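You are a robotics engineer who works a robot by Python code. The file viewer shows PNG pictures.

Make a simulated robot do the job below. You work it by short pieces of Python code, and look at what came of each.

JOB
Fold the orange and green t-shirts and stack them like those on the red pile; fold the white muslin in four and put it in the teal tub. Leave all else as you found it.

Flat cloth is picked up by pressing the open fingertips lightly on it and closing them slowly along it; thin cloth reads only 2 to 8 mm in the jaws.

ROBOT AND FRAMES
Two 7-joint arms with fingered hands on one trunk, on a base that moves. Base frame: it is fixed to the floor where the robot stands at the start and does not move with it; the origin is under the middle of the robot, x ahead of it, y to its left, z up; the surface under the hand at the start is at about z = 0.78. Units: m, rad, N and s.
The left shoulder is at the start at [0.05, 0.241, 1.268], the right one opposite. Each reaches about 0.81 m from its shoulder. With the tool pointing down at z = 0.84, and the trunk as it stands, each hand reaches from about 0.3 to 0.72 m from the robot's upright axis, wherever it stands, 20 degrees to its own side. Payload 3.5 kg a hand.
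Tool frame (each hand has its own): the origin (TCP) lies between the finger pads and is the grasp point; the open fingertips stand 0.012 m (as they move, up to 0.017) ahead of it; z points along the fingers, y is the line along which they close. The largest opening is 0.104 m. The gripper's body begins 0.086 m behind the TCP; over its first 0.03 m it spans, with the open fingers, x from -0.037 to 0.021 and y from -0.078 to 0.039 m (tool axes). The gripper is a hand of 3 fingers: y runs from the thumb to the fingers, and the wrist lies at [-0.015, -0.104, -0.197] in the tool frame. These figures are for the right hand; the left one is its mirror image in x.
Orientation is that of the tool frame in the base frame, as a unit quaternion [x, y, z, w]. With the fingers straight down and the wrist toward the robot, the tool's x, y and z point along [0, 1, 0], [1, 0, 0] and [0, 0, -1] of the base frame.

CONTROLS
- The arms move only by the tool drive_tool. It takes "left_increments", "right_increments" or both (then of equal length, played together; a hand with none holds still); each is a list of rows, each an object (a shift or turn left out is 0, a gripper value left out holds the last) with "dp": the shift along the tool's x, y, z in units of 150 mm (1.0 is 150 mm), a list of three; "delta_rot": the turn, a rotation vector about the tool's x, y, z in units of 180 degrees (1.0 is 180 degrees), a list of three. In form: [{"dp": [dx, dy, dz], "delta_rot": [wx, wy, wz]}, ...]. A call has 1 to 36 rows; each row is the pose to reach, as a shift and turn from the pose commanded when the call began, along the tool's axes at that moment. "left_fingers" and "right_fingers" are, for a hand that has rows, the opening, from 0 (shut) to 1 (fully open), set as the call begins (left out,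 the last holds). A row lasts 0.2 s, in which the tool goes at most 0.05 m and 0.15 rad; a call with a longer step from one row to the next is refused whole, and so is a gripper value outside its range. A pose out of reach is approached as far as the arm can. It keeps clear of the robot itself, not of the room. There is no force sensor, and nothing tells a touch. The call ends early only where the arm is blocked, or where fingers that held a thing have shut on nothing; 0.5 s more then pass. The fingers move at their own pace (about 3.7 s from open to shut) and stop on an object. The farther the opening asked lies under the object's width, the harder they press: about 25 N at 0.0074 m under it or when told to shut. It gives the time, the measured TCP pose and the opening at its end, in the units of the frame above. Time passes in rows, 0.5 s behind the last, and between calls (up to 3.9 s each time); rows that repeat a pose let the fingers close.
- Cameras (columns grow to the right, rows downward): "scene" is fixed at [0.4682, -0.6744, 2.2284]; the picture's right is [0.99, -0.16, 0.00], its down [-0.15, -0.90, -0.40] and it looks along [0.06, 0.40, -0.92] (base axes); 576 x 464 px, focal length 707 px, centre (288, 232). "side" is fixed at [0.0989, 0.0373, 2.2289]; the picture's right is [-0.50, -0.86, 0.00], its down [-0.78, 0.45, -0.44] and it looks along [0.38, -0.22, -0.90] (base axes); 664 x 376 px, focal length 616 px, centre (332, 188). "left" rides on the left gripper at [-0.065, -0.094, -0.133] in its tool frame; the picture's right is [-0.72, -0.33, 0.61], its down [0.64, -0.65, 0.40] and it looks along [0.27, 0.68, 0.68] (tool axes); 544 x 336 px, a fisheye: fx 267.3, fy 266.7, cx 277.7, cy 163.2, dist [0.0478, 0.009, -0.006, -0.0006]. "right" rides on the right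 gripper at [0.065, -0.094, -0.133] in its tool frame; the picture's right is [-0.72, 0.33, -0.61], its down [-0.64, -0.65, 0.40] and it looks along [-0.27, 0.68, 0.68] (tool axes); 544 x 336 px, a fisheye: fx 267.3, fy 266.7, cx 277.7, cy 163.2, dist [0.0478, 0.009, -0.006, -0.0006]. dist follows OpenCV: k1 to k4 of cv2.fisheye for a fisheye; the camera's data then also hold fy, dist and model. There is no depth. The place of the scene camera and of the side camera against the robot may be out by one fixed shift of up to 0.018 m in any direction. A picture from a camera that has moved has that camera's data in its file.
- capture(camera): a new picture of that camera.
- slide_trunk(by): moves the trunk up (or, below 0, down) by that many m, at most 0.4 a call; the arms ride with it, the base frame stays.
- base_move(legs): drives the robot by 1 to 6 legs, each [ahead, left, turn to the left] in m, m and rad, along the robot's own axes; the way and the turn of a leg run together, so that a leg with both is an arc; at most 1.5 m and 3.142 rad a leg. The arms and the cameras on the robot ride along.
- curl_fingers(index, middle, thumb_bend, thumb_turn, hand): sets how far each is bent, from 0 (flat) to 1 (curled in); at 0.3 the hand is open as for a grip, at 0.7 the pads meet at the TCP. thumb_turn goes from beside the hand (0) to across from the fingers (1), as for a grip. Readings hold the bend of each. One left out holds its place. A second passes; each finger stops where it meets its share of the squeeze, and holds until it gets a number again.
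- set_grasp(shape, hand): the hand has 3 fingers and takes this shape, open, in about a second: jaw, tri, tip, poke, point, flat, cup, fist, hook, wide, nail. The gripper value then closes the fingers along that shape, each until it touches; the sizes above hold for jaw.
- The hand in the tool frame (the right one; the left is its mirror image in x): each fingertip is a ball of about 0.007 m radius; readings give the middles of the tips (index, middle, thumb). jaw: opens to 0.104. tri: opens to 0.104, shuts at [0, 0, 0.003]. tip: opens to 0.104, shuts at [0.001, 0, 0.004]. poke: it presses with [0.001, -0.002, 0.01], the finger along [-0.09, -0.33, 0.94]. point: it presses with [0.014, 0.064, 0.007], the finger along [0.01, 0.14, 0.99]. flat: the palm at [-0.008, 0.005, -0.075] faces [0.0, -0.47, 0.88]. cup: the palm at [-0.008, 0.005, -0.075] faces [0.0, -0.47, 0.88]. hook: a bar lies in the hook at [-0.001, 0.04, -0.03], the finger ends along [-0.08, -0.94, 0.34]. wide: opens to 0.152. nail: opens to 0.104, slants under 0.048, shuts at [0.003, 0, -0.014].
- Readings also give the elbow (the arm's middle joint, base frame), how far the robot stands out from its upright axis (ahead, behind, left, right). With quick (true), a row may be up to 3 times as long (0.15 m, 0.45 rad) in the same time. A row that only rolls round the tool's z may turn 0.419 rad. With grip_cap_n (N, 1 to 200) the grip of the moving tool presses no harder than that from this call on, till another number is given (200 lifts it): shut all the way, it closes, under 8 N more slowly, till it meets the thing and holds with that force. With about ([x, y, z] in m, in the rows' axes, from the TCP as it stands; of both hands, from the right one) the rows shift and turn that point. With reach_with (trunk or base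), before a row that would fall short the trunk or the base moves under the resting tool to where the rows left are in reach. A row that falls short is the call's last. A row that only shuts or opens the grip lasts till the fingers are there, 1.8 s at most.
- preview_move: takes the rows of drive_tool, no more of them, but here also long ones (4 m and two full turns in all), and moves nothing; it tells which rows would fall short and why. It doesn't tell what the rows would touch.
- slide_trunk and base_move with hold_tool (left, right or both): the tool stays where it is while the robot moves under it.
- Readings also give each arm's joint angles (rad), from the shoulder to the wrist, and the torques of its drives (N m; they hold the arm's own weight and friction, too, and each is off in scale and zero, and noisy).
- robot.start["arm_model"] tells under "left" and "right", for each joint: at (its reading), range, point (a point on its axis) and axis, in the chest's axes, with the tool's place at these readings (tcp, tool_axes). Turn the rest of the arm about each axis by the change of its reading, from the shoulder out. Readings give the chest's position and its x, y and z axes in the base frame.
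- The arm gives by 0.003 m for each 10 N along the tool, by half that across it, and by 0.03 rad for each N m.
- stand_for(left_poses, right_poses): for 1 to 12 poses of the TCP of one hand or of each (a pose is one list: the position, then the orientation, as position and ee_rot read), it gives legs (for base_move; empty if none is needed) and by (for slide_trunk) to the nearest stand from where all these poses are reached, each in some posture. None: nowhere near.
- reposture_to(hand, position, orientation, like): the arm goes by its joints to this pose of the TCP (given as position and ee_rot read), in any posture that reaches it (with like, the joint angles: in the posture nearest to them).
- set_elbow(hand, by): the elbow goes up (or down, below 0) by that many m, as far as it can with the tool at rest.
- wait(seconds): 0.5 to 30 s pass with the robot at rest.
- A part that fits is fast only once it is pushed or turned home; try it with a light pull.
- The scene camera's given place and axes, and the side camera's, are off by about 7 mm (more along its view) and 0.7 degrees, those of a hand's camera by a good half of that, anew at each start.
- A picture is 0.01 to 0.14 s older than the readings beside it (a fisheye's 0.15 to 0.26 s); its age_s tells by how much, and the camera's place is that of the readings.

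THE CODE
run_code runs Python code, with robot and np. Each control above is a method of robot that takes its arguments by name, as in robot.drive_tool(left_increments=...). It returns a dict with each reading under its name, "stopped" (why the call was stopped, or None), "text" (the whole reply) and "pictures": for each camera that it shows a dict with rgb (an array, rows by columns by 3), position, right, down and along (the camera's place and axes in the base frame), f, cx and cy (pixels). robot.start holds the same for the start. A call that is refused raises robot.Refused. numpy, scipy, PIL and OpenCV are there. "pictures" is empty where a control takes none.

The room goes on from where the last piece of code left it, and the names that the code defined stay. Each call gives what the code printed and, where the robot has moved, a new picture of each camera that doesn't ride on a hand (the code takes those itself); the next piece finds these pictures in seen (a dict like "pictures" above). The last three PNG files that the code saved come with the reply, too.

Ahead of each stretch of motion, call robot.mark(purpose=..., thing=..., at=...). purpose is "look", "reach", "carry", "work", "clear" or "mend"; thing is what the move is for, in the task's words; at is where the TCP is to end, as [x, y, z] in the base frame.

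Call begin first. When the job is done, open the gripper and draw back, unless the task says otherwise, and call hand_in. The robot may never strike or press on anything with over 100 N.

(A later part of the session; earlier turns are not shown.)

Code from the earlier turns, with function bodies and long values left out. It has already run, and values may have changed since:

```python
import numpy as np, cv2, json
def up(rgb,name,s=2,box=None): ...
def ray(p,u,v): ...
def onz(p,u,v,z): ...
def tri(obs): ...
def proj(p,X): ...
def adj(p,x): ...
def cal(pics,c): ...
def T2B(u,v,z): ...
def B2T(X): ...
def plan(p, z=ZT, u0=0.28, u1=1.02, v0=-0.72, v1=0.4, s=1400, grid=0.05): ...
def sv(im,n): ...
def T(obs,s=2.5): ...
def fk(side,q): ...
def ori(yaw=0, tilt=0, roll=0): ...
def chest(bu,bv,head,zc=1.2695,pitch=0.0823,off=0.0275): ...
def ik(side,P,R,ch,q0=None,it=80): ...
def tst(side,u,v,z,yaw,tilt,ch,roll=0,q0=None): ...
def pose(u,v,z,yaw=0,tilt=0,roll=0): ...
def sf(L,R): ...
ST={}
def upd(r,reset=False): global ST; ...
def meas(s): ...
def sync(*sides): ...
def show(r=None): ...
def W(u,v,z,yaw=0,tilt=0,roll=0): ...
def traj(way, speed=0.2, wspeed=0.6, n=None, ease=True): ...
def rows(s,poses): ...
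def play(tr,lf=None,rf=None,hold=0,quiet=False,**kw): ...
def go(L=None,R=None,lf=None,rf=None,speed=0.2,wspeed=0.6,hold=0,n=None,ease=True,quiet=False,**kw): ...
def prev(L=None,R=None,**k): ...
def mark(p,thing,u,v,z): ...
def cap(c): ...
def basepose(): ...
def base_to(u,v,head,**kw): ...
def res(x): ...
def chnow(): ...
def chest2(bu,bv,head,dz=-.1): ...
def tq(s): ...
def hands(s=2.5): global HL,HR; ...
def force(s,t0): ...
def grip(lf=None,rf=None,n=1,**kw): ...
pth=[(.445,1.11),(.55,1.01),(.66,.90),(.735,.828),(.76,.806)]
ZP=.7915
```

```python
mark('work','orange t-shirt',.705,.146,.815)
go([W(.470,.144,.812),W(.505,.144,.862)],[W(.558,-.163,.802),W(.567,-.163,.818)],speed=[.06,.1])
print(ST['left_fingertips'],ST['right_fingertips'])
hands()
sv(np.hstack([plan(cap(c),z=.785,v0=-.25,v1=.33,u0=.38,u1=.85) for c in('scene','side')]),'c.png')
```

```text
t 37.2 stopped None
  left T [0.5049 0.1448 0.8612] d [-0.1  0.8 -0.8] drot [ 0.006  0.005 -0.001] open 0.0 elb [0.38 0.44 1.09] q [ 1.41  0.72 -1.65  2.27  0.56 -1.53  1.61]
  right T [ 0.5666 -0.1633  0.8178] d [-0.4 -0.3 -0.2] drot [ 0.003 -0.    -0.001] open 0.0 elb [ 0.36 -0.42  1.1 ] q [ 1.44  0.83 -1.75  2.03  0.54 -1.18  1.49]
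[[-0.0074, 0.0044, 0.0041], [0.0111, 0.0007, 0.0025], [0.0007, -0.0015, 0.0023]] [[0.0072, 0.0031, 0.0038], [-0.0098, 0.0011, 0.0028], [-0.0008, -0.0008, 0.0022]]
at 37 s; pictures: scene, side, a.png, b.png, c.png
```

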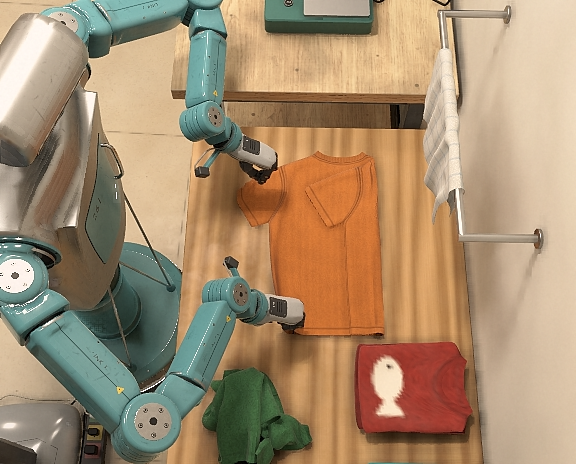

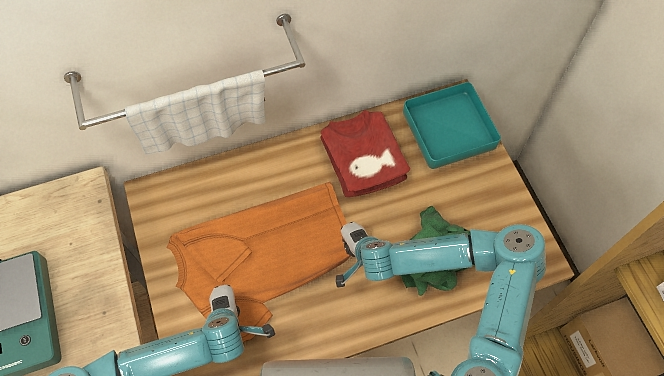

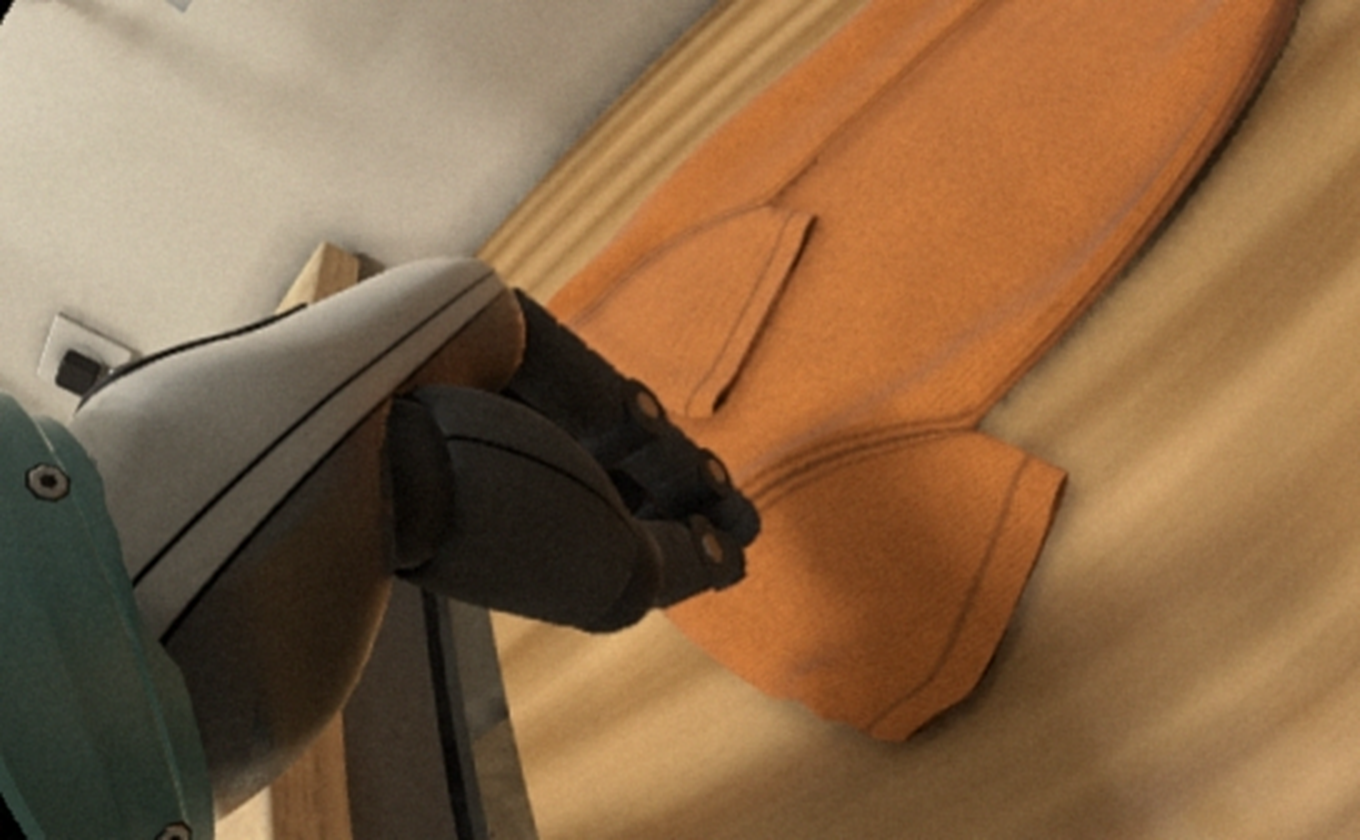

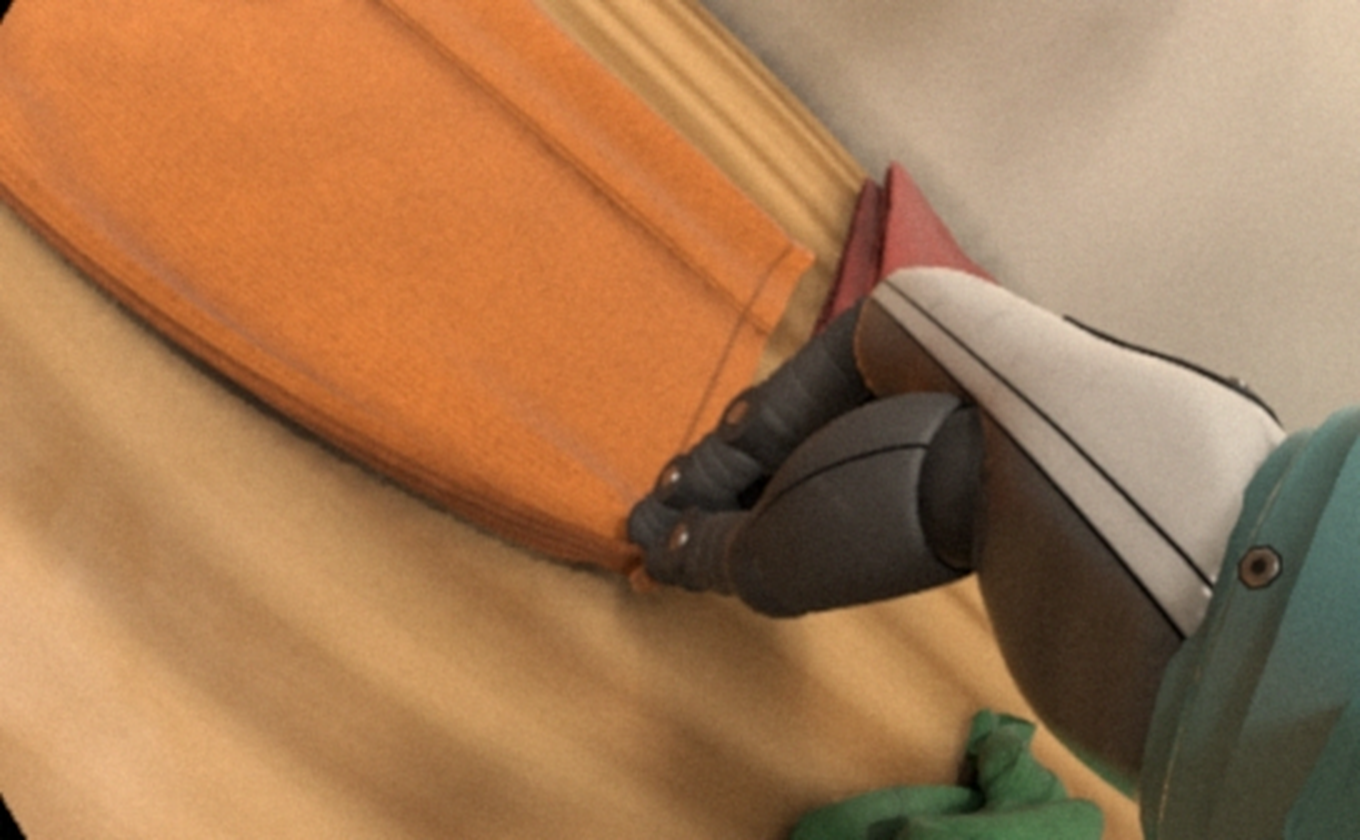

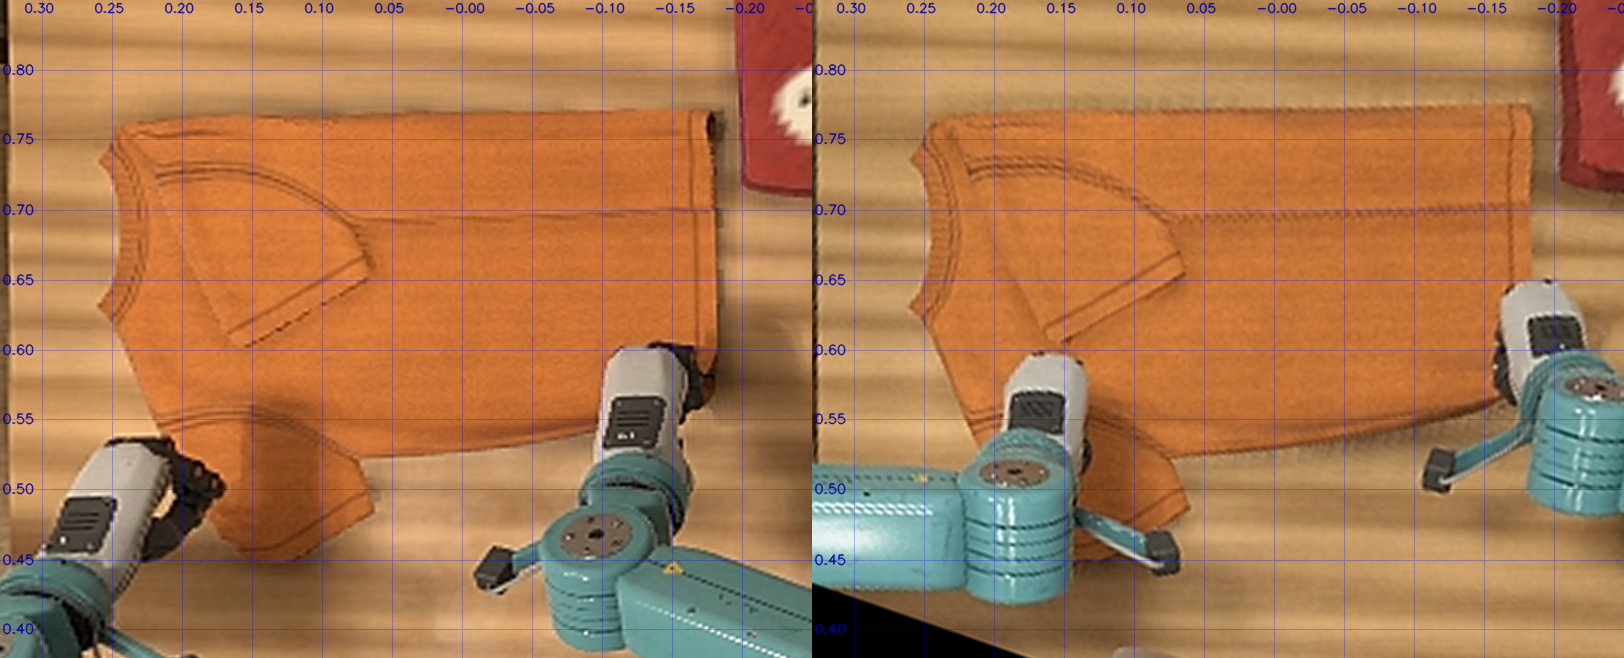

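```python
mark('mend','orange t-shirt',.477,.115,.791)
go([W(.485,.125,.85,-35),W(.477,.115,.815,-56),W(.477,.115,.791,-56)],lf=.42,speed=[.1,.1,.05])
grip(lf=0)
print(ST['left_fingertips'],ST['right_fingertips'])
hands()
```

```text
t 40.1 stopped None
  left T [0.4772 0.1152 0.7934] d [0.2 0.2 2.4] drot [ 0.004  0.003 -0.   ] open 0.0428 elb [0.36 0.46 1.1 ] q [ 1.45  0.81 -1.9   2.09  0.72 -0.67  0.66]
  right T [ 0.5663 -0.1633  0.8177] d [-0.7 -0.3 -0.3] drot [ 0.003 -0.    -0.001] open 0.0 elb [ 0.36 -0.42  1.1 ] q [ 1.43  0.83 -1.75  2.03  0.54 -1.18  1.49]
t 42.9 stopped None
  left T [0.4776 0.1147 0.7934] d [ 0.6 -0.3  2.4] drot [0.001 0.004 0.002] open 0.0 elb [0.36 0.46 1.1 ] q [ 1.45  0.81 -1.9   2.09  0.72 -0.67  0.66]
  right T [ 0.5662 -0.1631  0.8178] d [-0.8 -0.1 -0.2] drot [ 0.003 -0.    -0.001] open 0.0 elb [ 0.36 -0.42  1.1 ] q [ 1.44  0.83 -1.75  2.03  0.54 -1.18  1.49]
[[-0.0055, 0.0035, 0.0037], [0.0096, 0.0026, 0.0033], [-0.0006, -0.0097, 0.0027]] [[0.0072, 0.0031, 0.0038], [-0.0098, 0.0011, 0.0028], [-0.0008, -0.0008, 0.0022]]
at 43 s; pictures: scene, side, a.png, b.png
```

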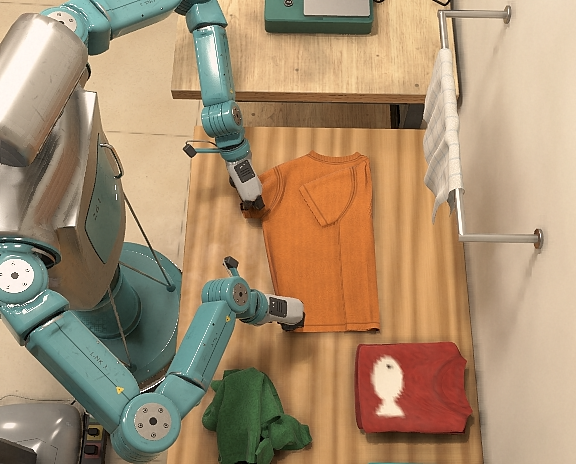

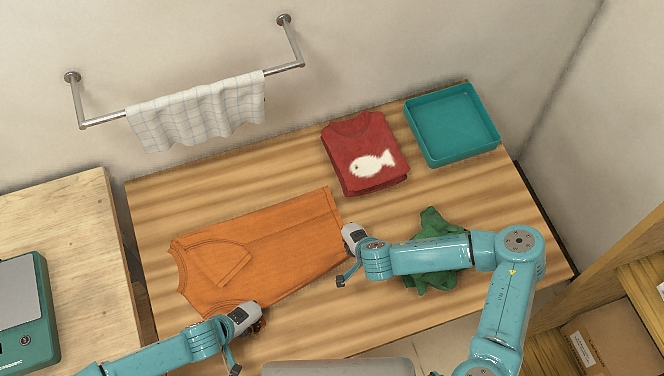

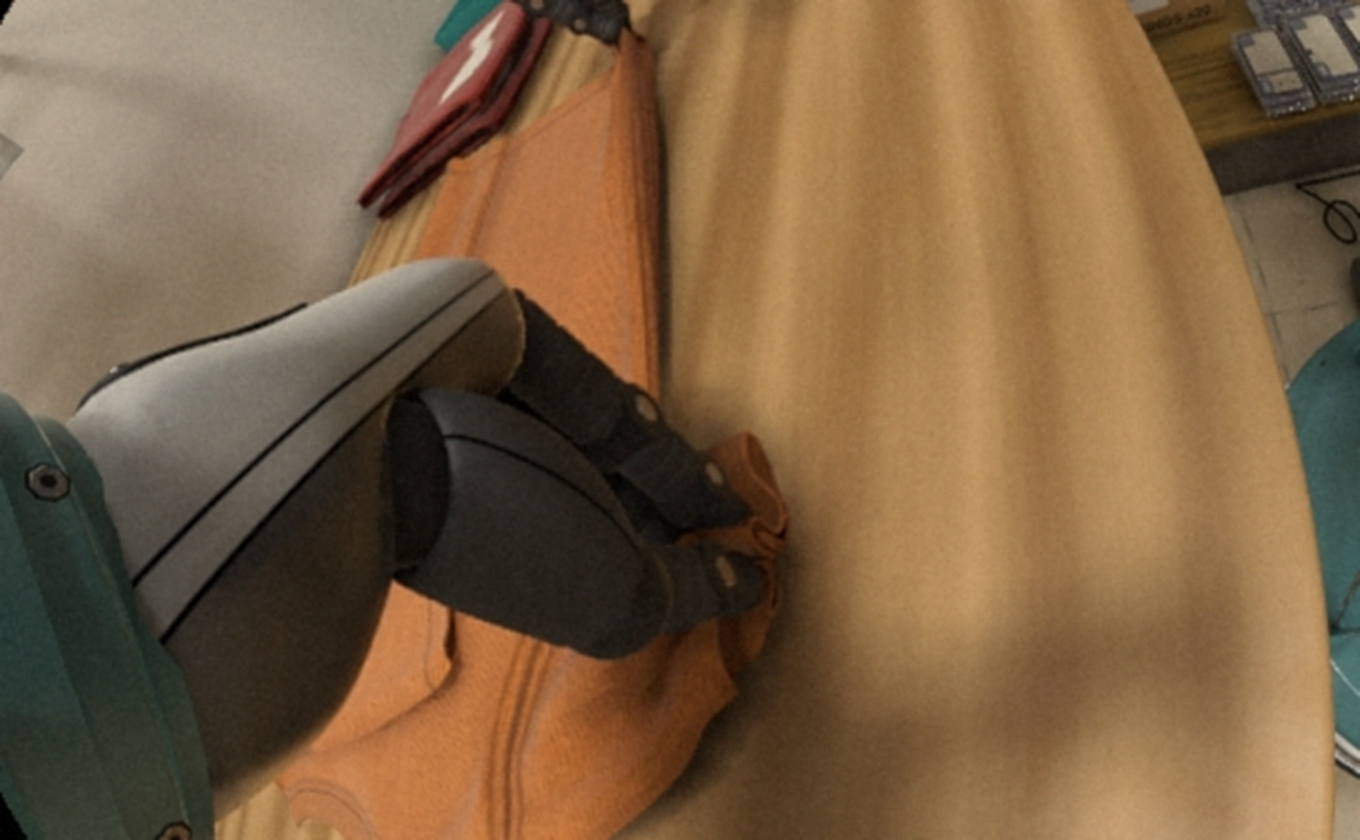

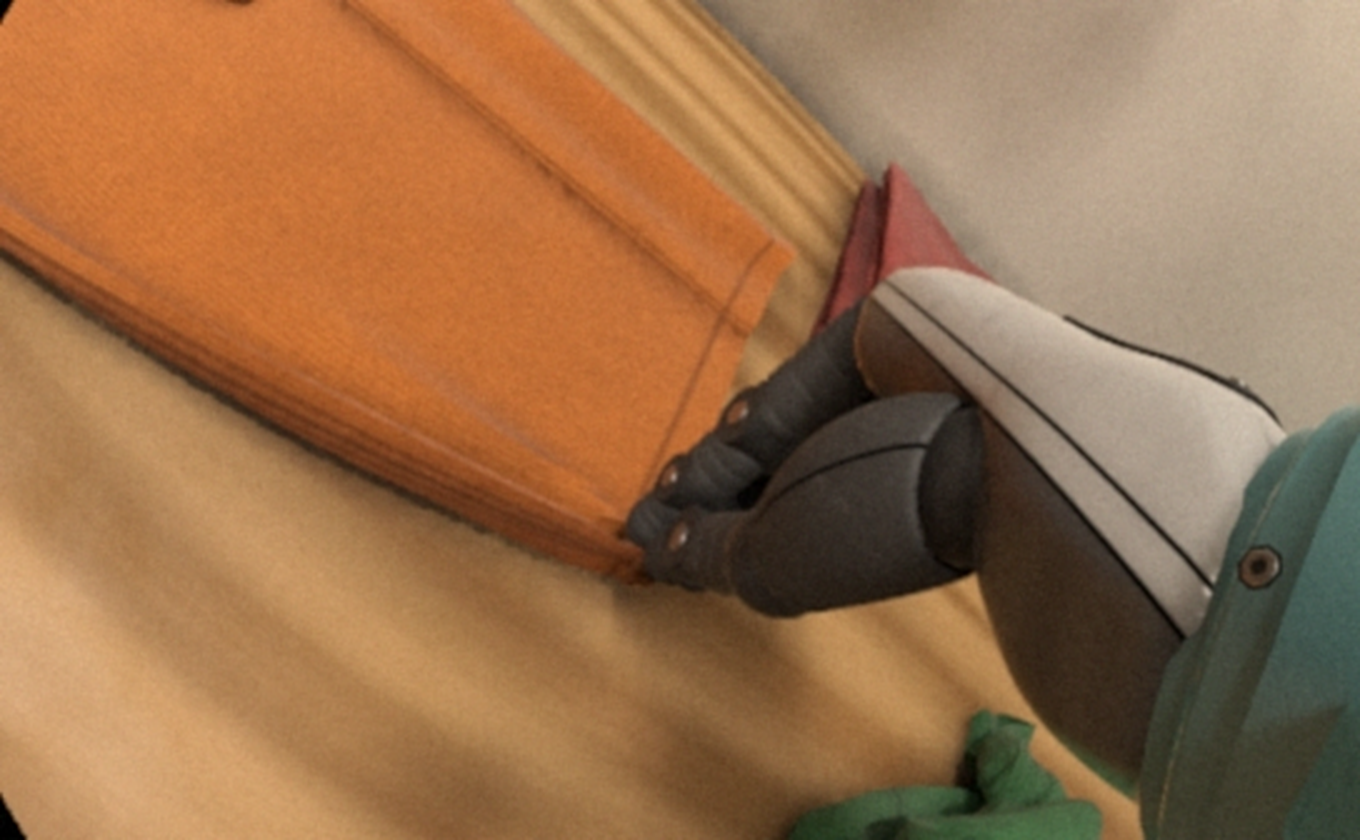

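```python
mark('work','orange t-shirt',.672,.118,.818)
Lp=[W(.487,.116,.828,-56),W(.53,.118,.872,-56),W(.585,.12,.885,-56),W(.635,.12,.862,-56),W(.672,.12,.82,-56)]
Rp=[W(.567,-.163,.819),W(.574,-.164,.826,0,-5),W(.588,-.165,.829,0,-12),W(.603,-.165,.823,0,-20),W(.617,-.165,.811,0,-25)]
go(Lp,Rp,speed=.1)
hands()
sv(np.hstack([plan(cap(c),z=.785,v0=-.25,v1=.33,u0=.38,u1=.85) for c in('scene','side')]),'c.png')
```

```text
t 46.9 stopped None
  left T [0.6716 0.1212 0.8179] d [-0.4  1.2 -2.1] drot [ 0.006 -0.001 -0.   ] open 0.0 elb [0.42 0.38 1.11] q [ 1.53  0.49 -1.77  1.23  1.71 -0.62 -0.35]
  right T [ 0.6171 -0.1653  0.811 ] d [ 0.1 -0.3  0. ] drot [-0.    -0.001 -0.001] open 0.0 elb [ 0.41 -0.36  1.11] q [ 1.52  0.58 -1.68  1.39  1.26 -1.18  0.89]
at 49 s; pictures: scene, side, a.png, b.png, c.png
```

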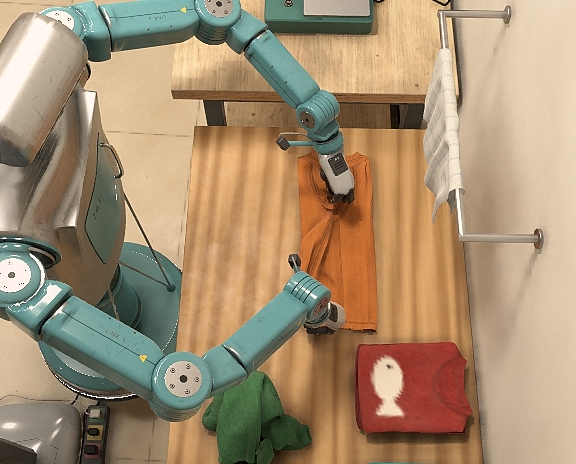

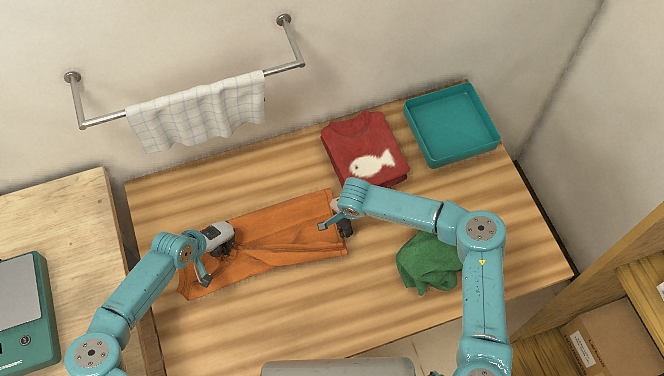

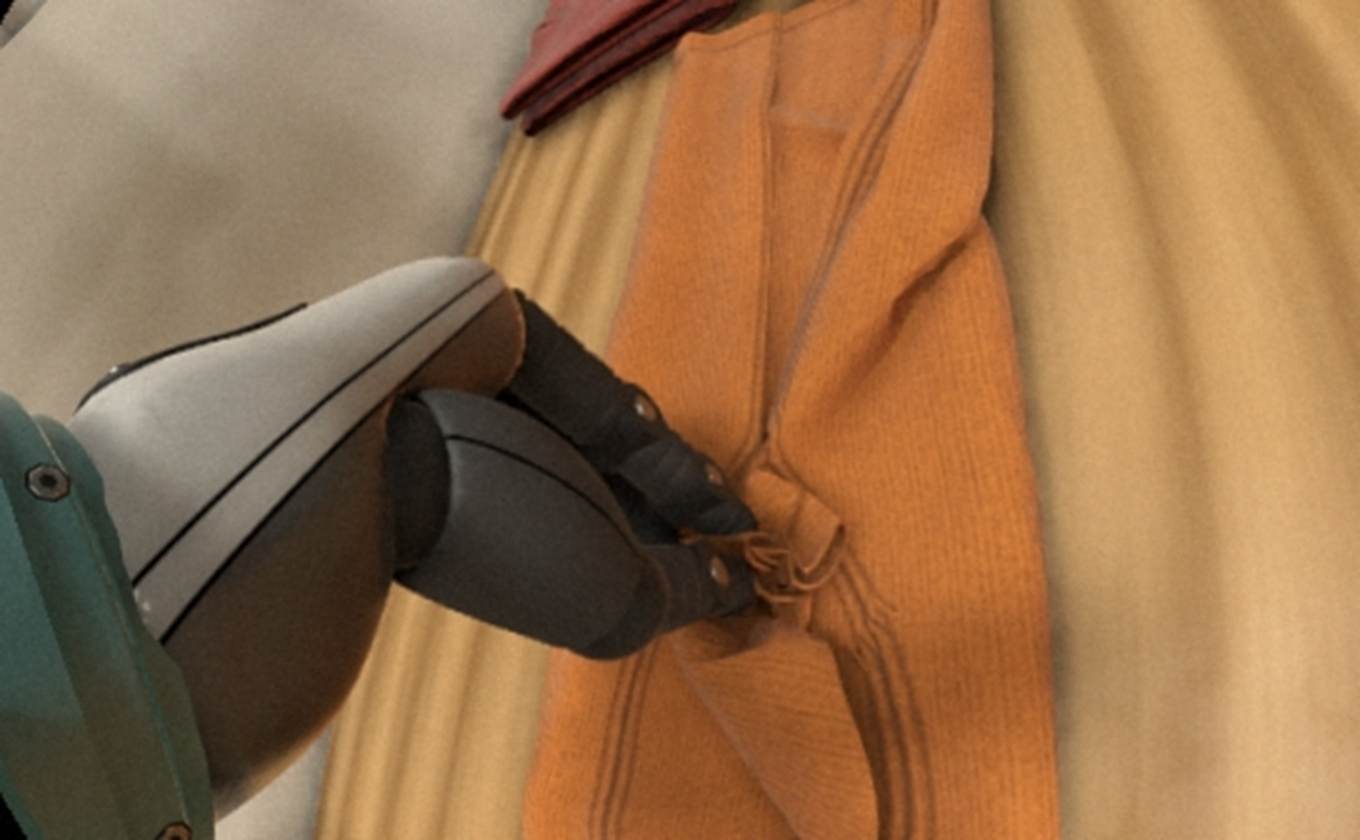

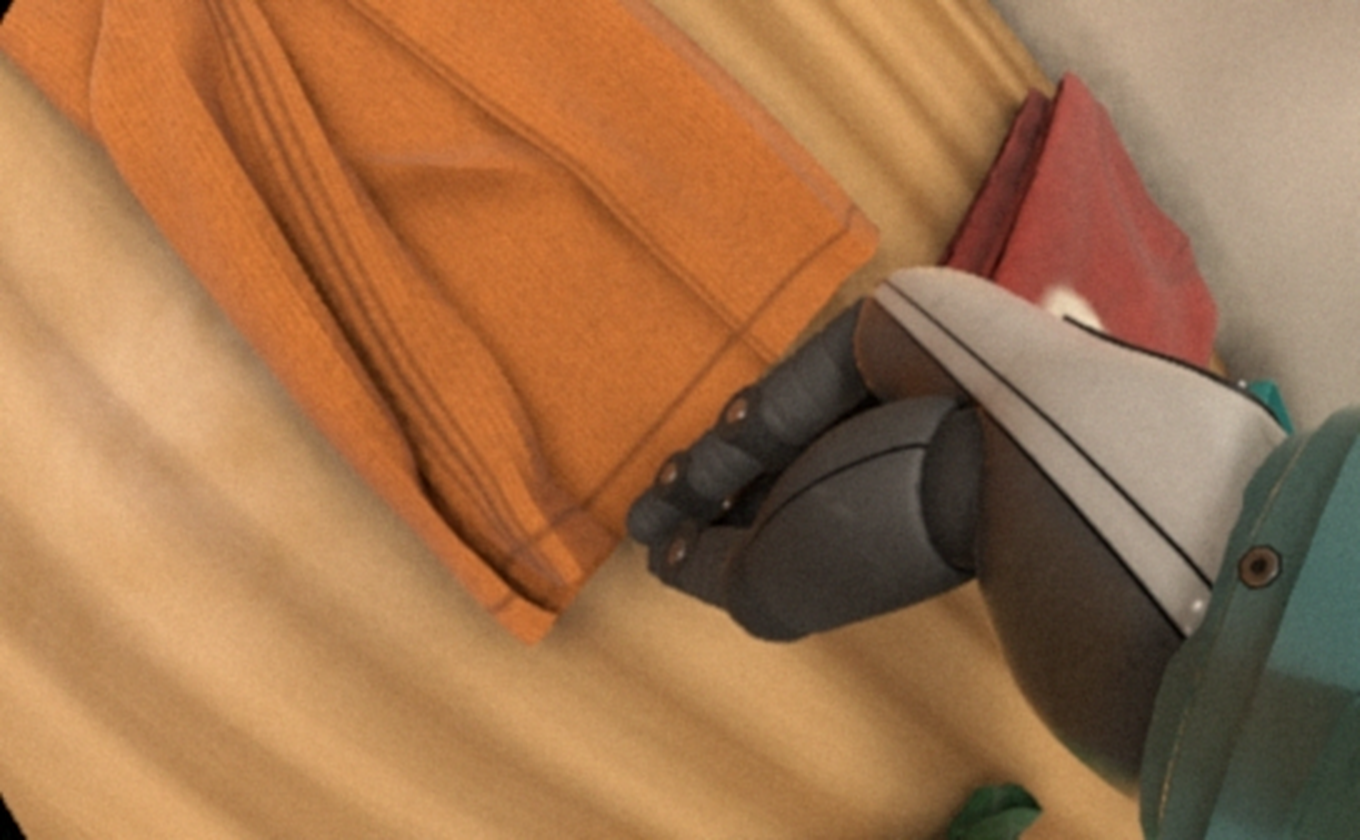

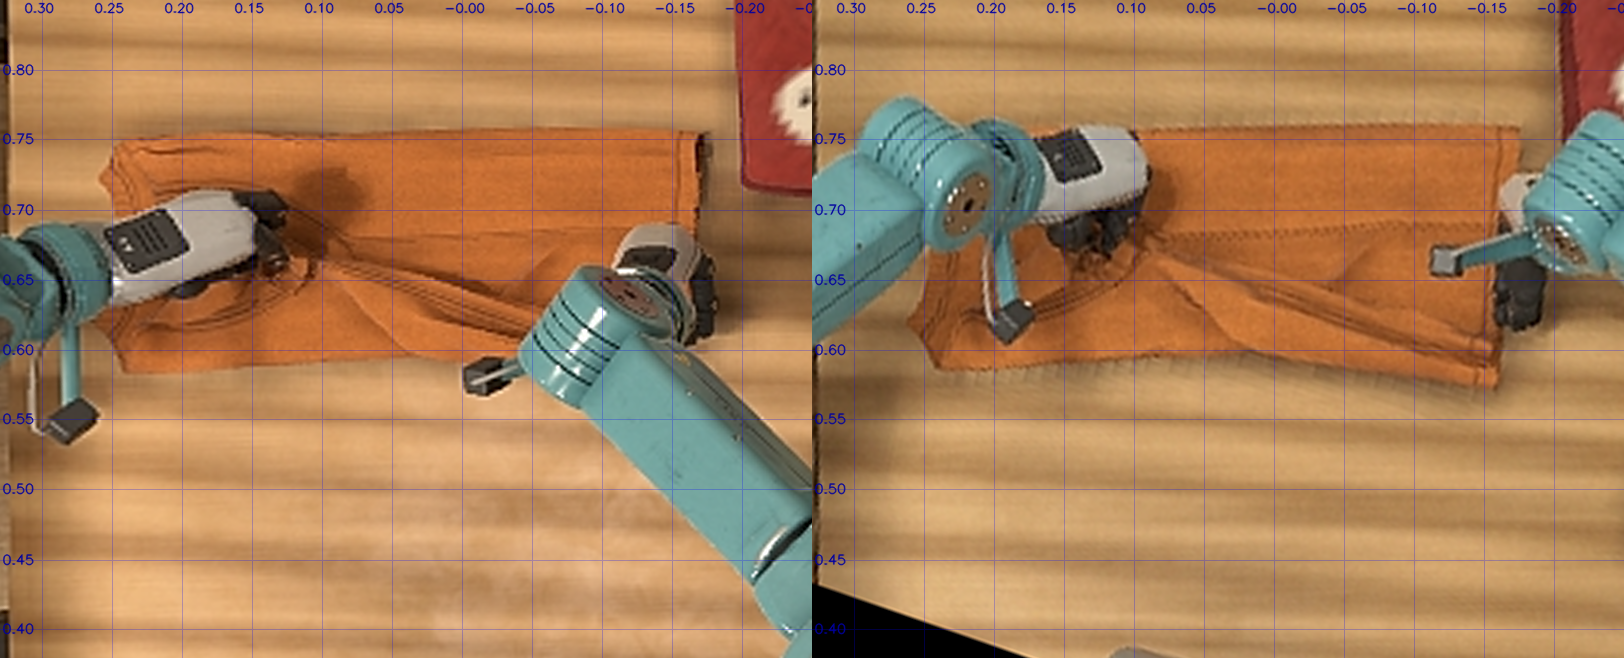

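```python
D=cap('side');S=cap('scene')
up(D['rgb'],'a.png',10,(265,185,365,285))
sv(np.hstack([plan(c,z=.79,v0=-.2,v1=-.02,u0=.54,u1=.72,s=4000,grid=.02) for c in(HR,D)]),'b.png')
up(HR['rgb'],'c.png',6,(120,130,290,280))
```

```text
at 53 s; pictures: a.png, b.png, c.png
```

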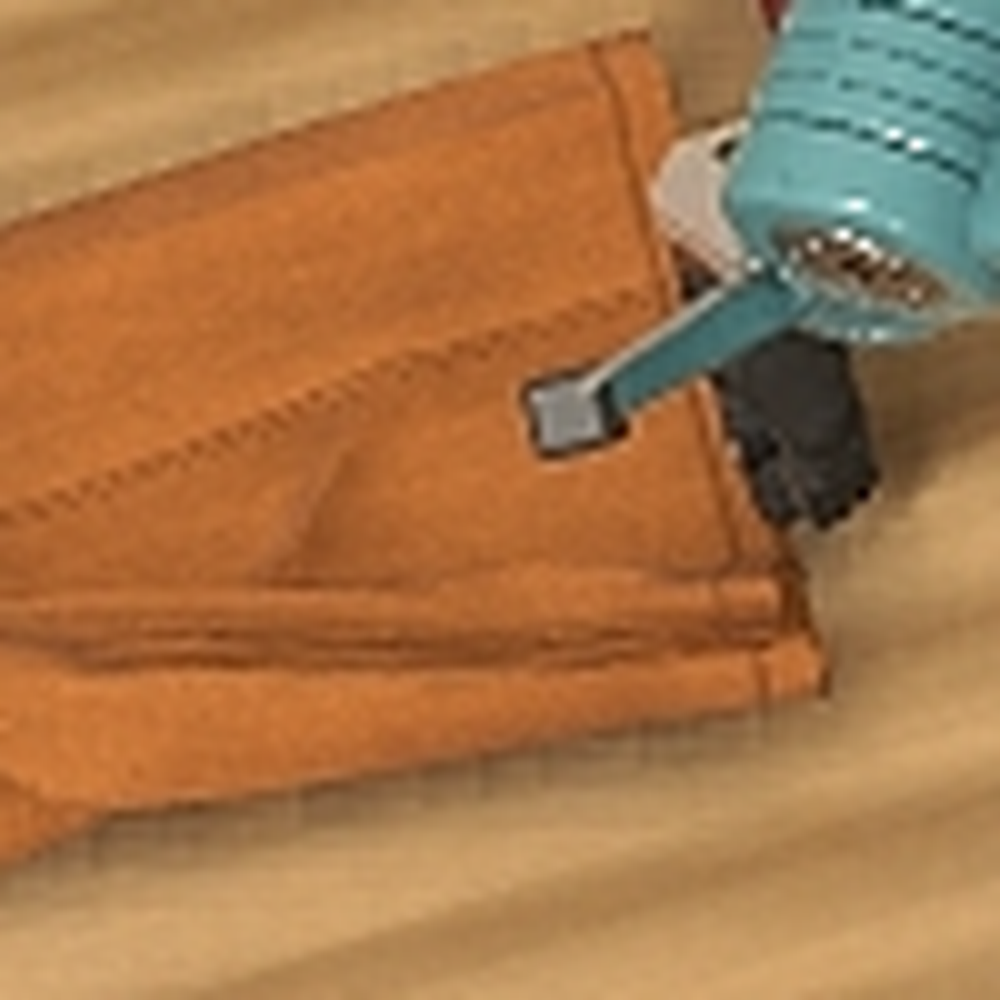

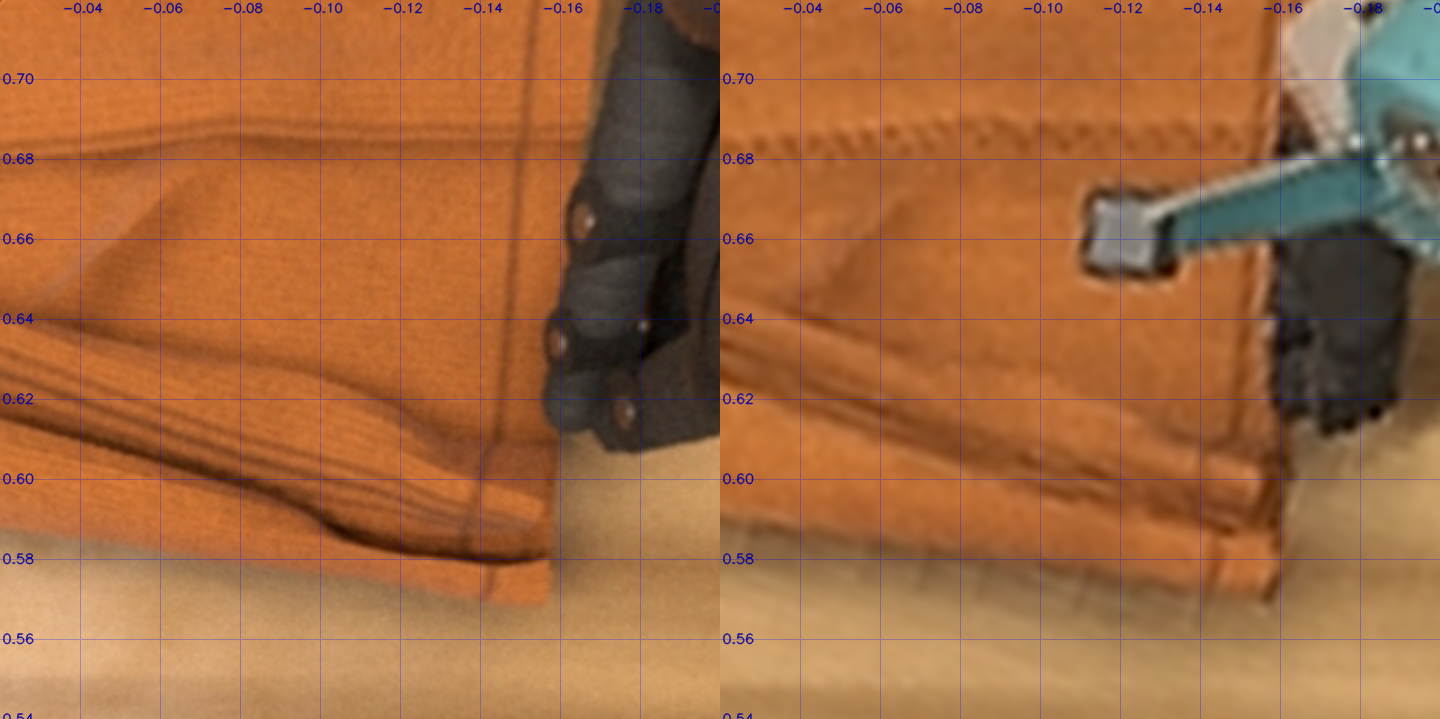

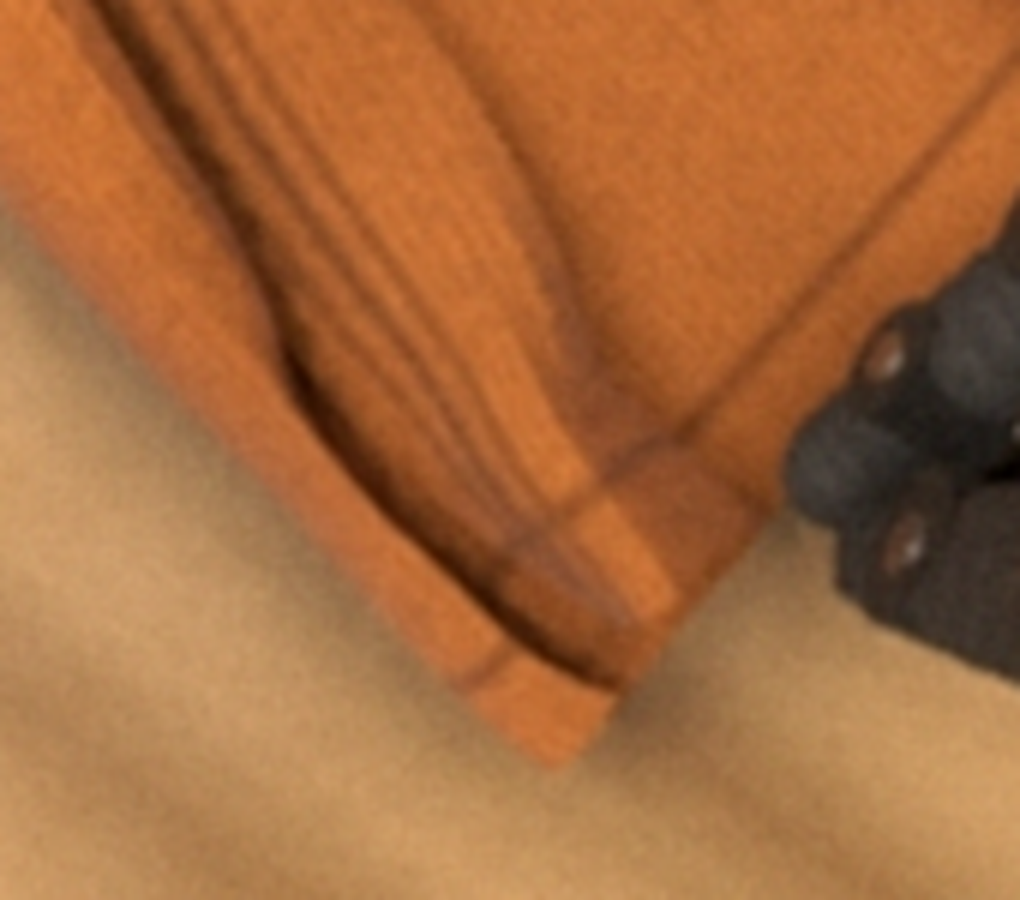

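```python
mark('mend','orange t-shirt',.59,-.141,.802)
go(R=[W(.61,-.165,.835,0,-15),W(.59,-.143,.835),W(.59,-.141,.802)],rf=.38,speed=[.06,.06,.06])
grip(rf=0,grip_cap_n=12)
print(ST['left_fingertips'],ST['right_fingertips'])
hands()
```

```text
t 55.3 stopped None
  left T [0.6718 0.1217 0.8182] d [-0.2  1.7 -1.8] drot [ 0.008  0.002 -0.   ] open 0.0 elb [0.42 0.38 1.11] q [ 1.54  0.49 -1.77  1.23  1.71 -0.62 -0.34]
  right T [ 0.5898 -0.1412  0.8017] d [-0.2 -0.2 -0.3] drot [-0.001  0.002  0.001] open 0.0403 elb [ 0.38 -0.4   1.09] q [ 1.43  0.72 -1.77  1.9   0.54 -1.15  1.5 ]
t 58.1 stopped None
  left T [0.6717 0.1216 0.8181] d [-0.3  1.6 -1.9] drot [ 0.008  0.002 -0.   ] open 0.0 elb [0.42 0.38 1.11] q [ 1.54  0.49 -1.77  1.23  1.71 -0.62 -0.34]
  right T [ 0.5895 -0.1411  0.802 ] d [-0.5 -0.1  0. ] drot [-0.001  0.002  0.001] open 0.0 elb [ 0.38 -0.4   1.09] q [ 1.43  0.72 -1.77  1.9   0.54 -1.15  1.5 ]
[[-0.0067, 0.0009, 0.0031], [0.0135, 0.0025, 0.0039], [0.0044, -0.0085, 0.0023]] [[0.0086, 0.0019, 0.0043], [-0.0109, 0.0046, 0.0043], [0.0009, -0.0107, 0.0036]]
at 58 s; pictures: scene, side, a.png, b.png
```

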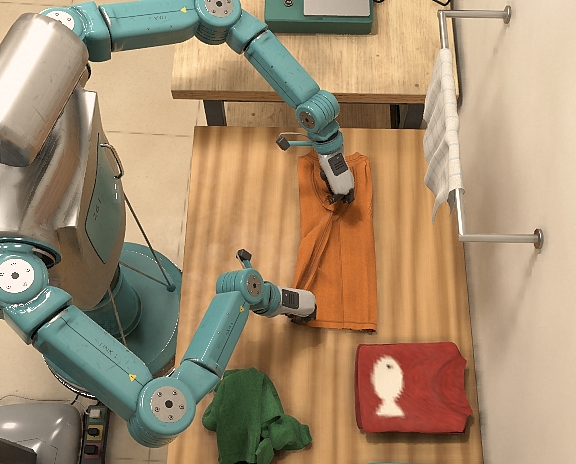

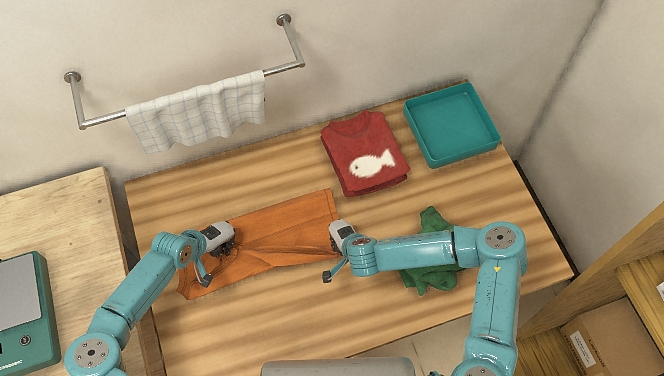

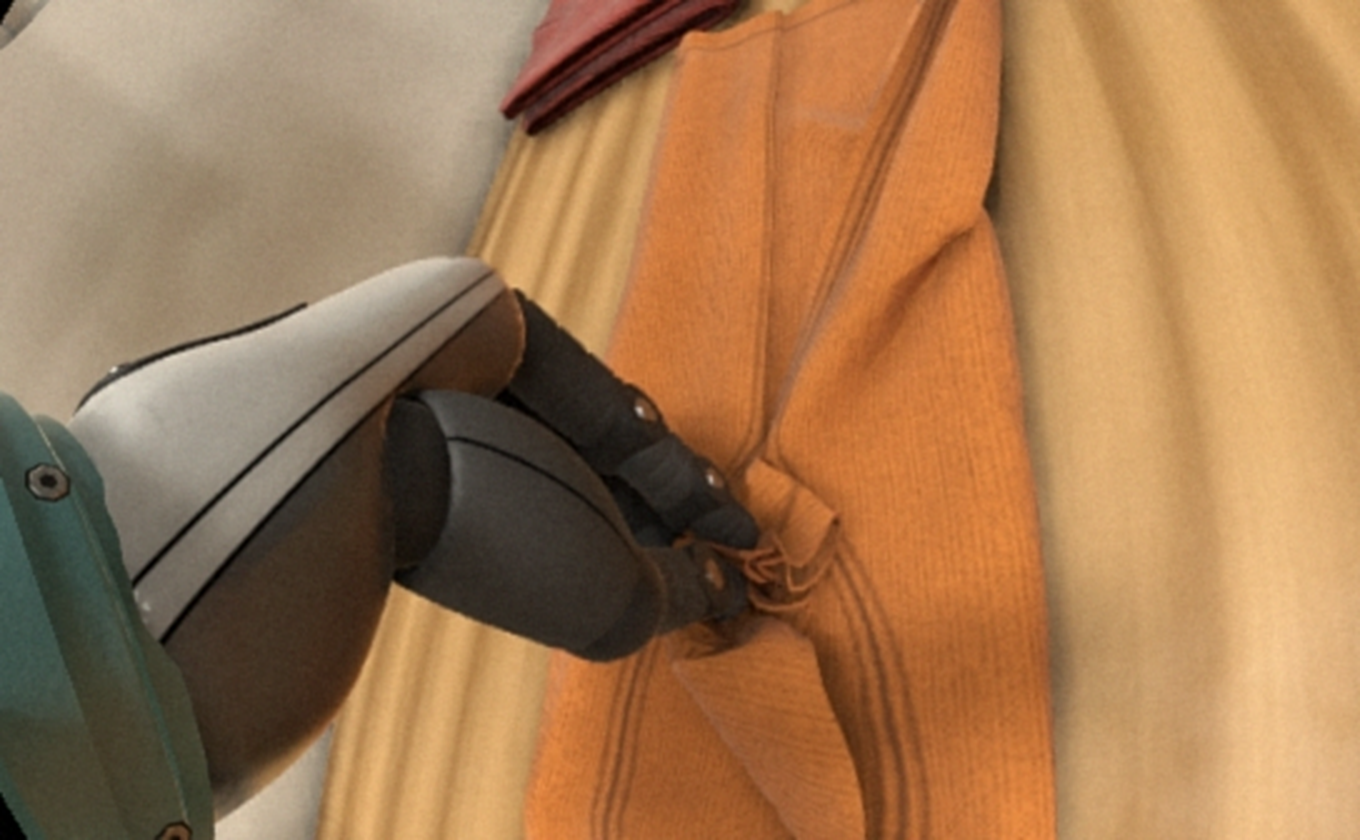

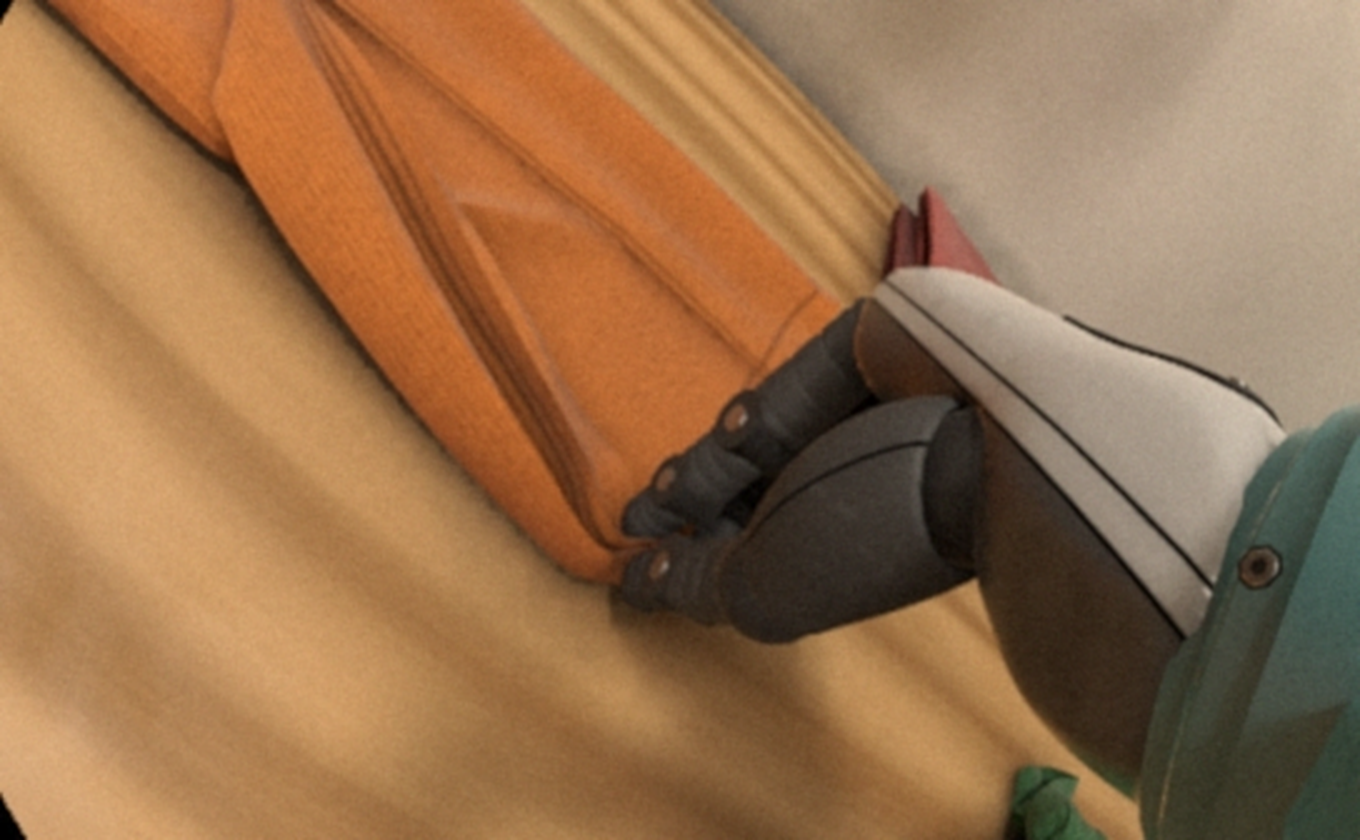

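```python
mark('work','orange t-shirt',.635,-.146,.81)
go([W(.670,.117,.82,-56),W(.668,.114,.818,-56),W(.667,.112,.815,-56)],[W(.598,-.143,.817,0,-5),W(.617,-.145,.82,0,-15),W(.634,-.146,.81,0,-25)],speed=.06)
print(ST['left_fingertips'],ST['right_fingertips'])
hands()
sv(np.hstack([plan(cap(c),z=.785,v0=-.25,v1=.33,u0=.48,u1=.85) for c in('scene','side')]),'c.png')
```

```text
t 60.2 stopped None
  left T [0.6672 0.1138 0.8138] d [ 0.2  1.8 -1.2] drot [ 0.007  0.004 -0.   ] open 0.0 elb [0.42 0.37 1.11] q [ 1.55  0.48 -1.81  1.24  1.7  -0.59 -0.3 ]
  right T [ 0.6335 -0.1461  0.8102] d [-0.5 -0.1  0.2] drot [ 0.005  0.    -0.001] open 0.0 elb [ 0.42 -0.34  1.11] q [ 1.53  0.48 -1.7   1.27  1.3  -1.17  0.86]
[[-0.0067, 0.0009, 0.0031], [0.0121, 0.0038, 0.0038], [0.0044, -0.0085, 0.0023]] [[0.0047, 0.0016, 0.004], [-0.0109, 0.0046, 0.0043], [-0.0032, -0.0097, 0.0042]]
at 61 s; pictures: scene, side, a.png, b.png, c.png
```

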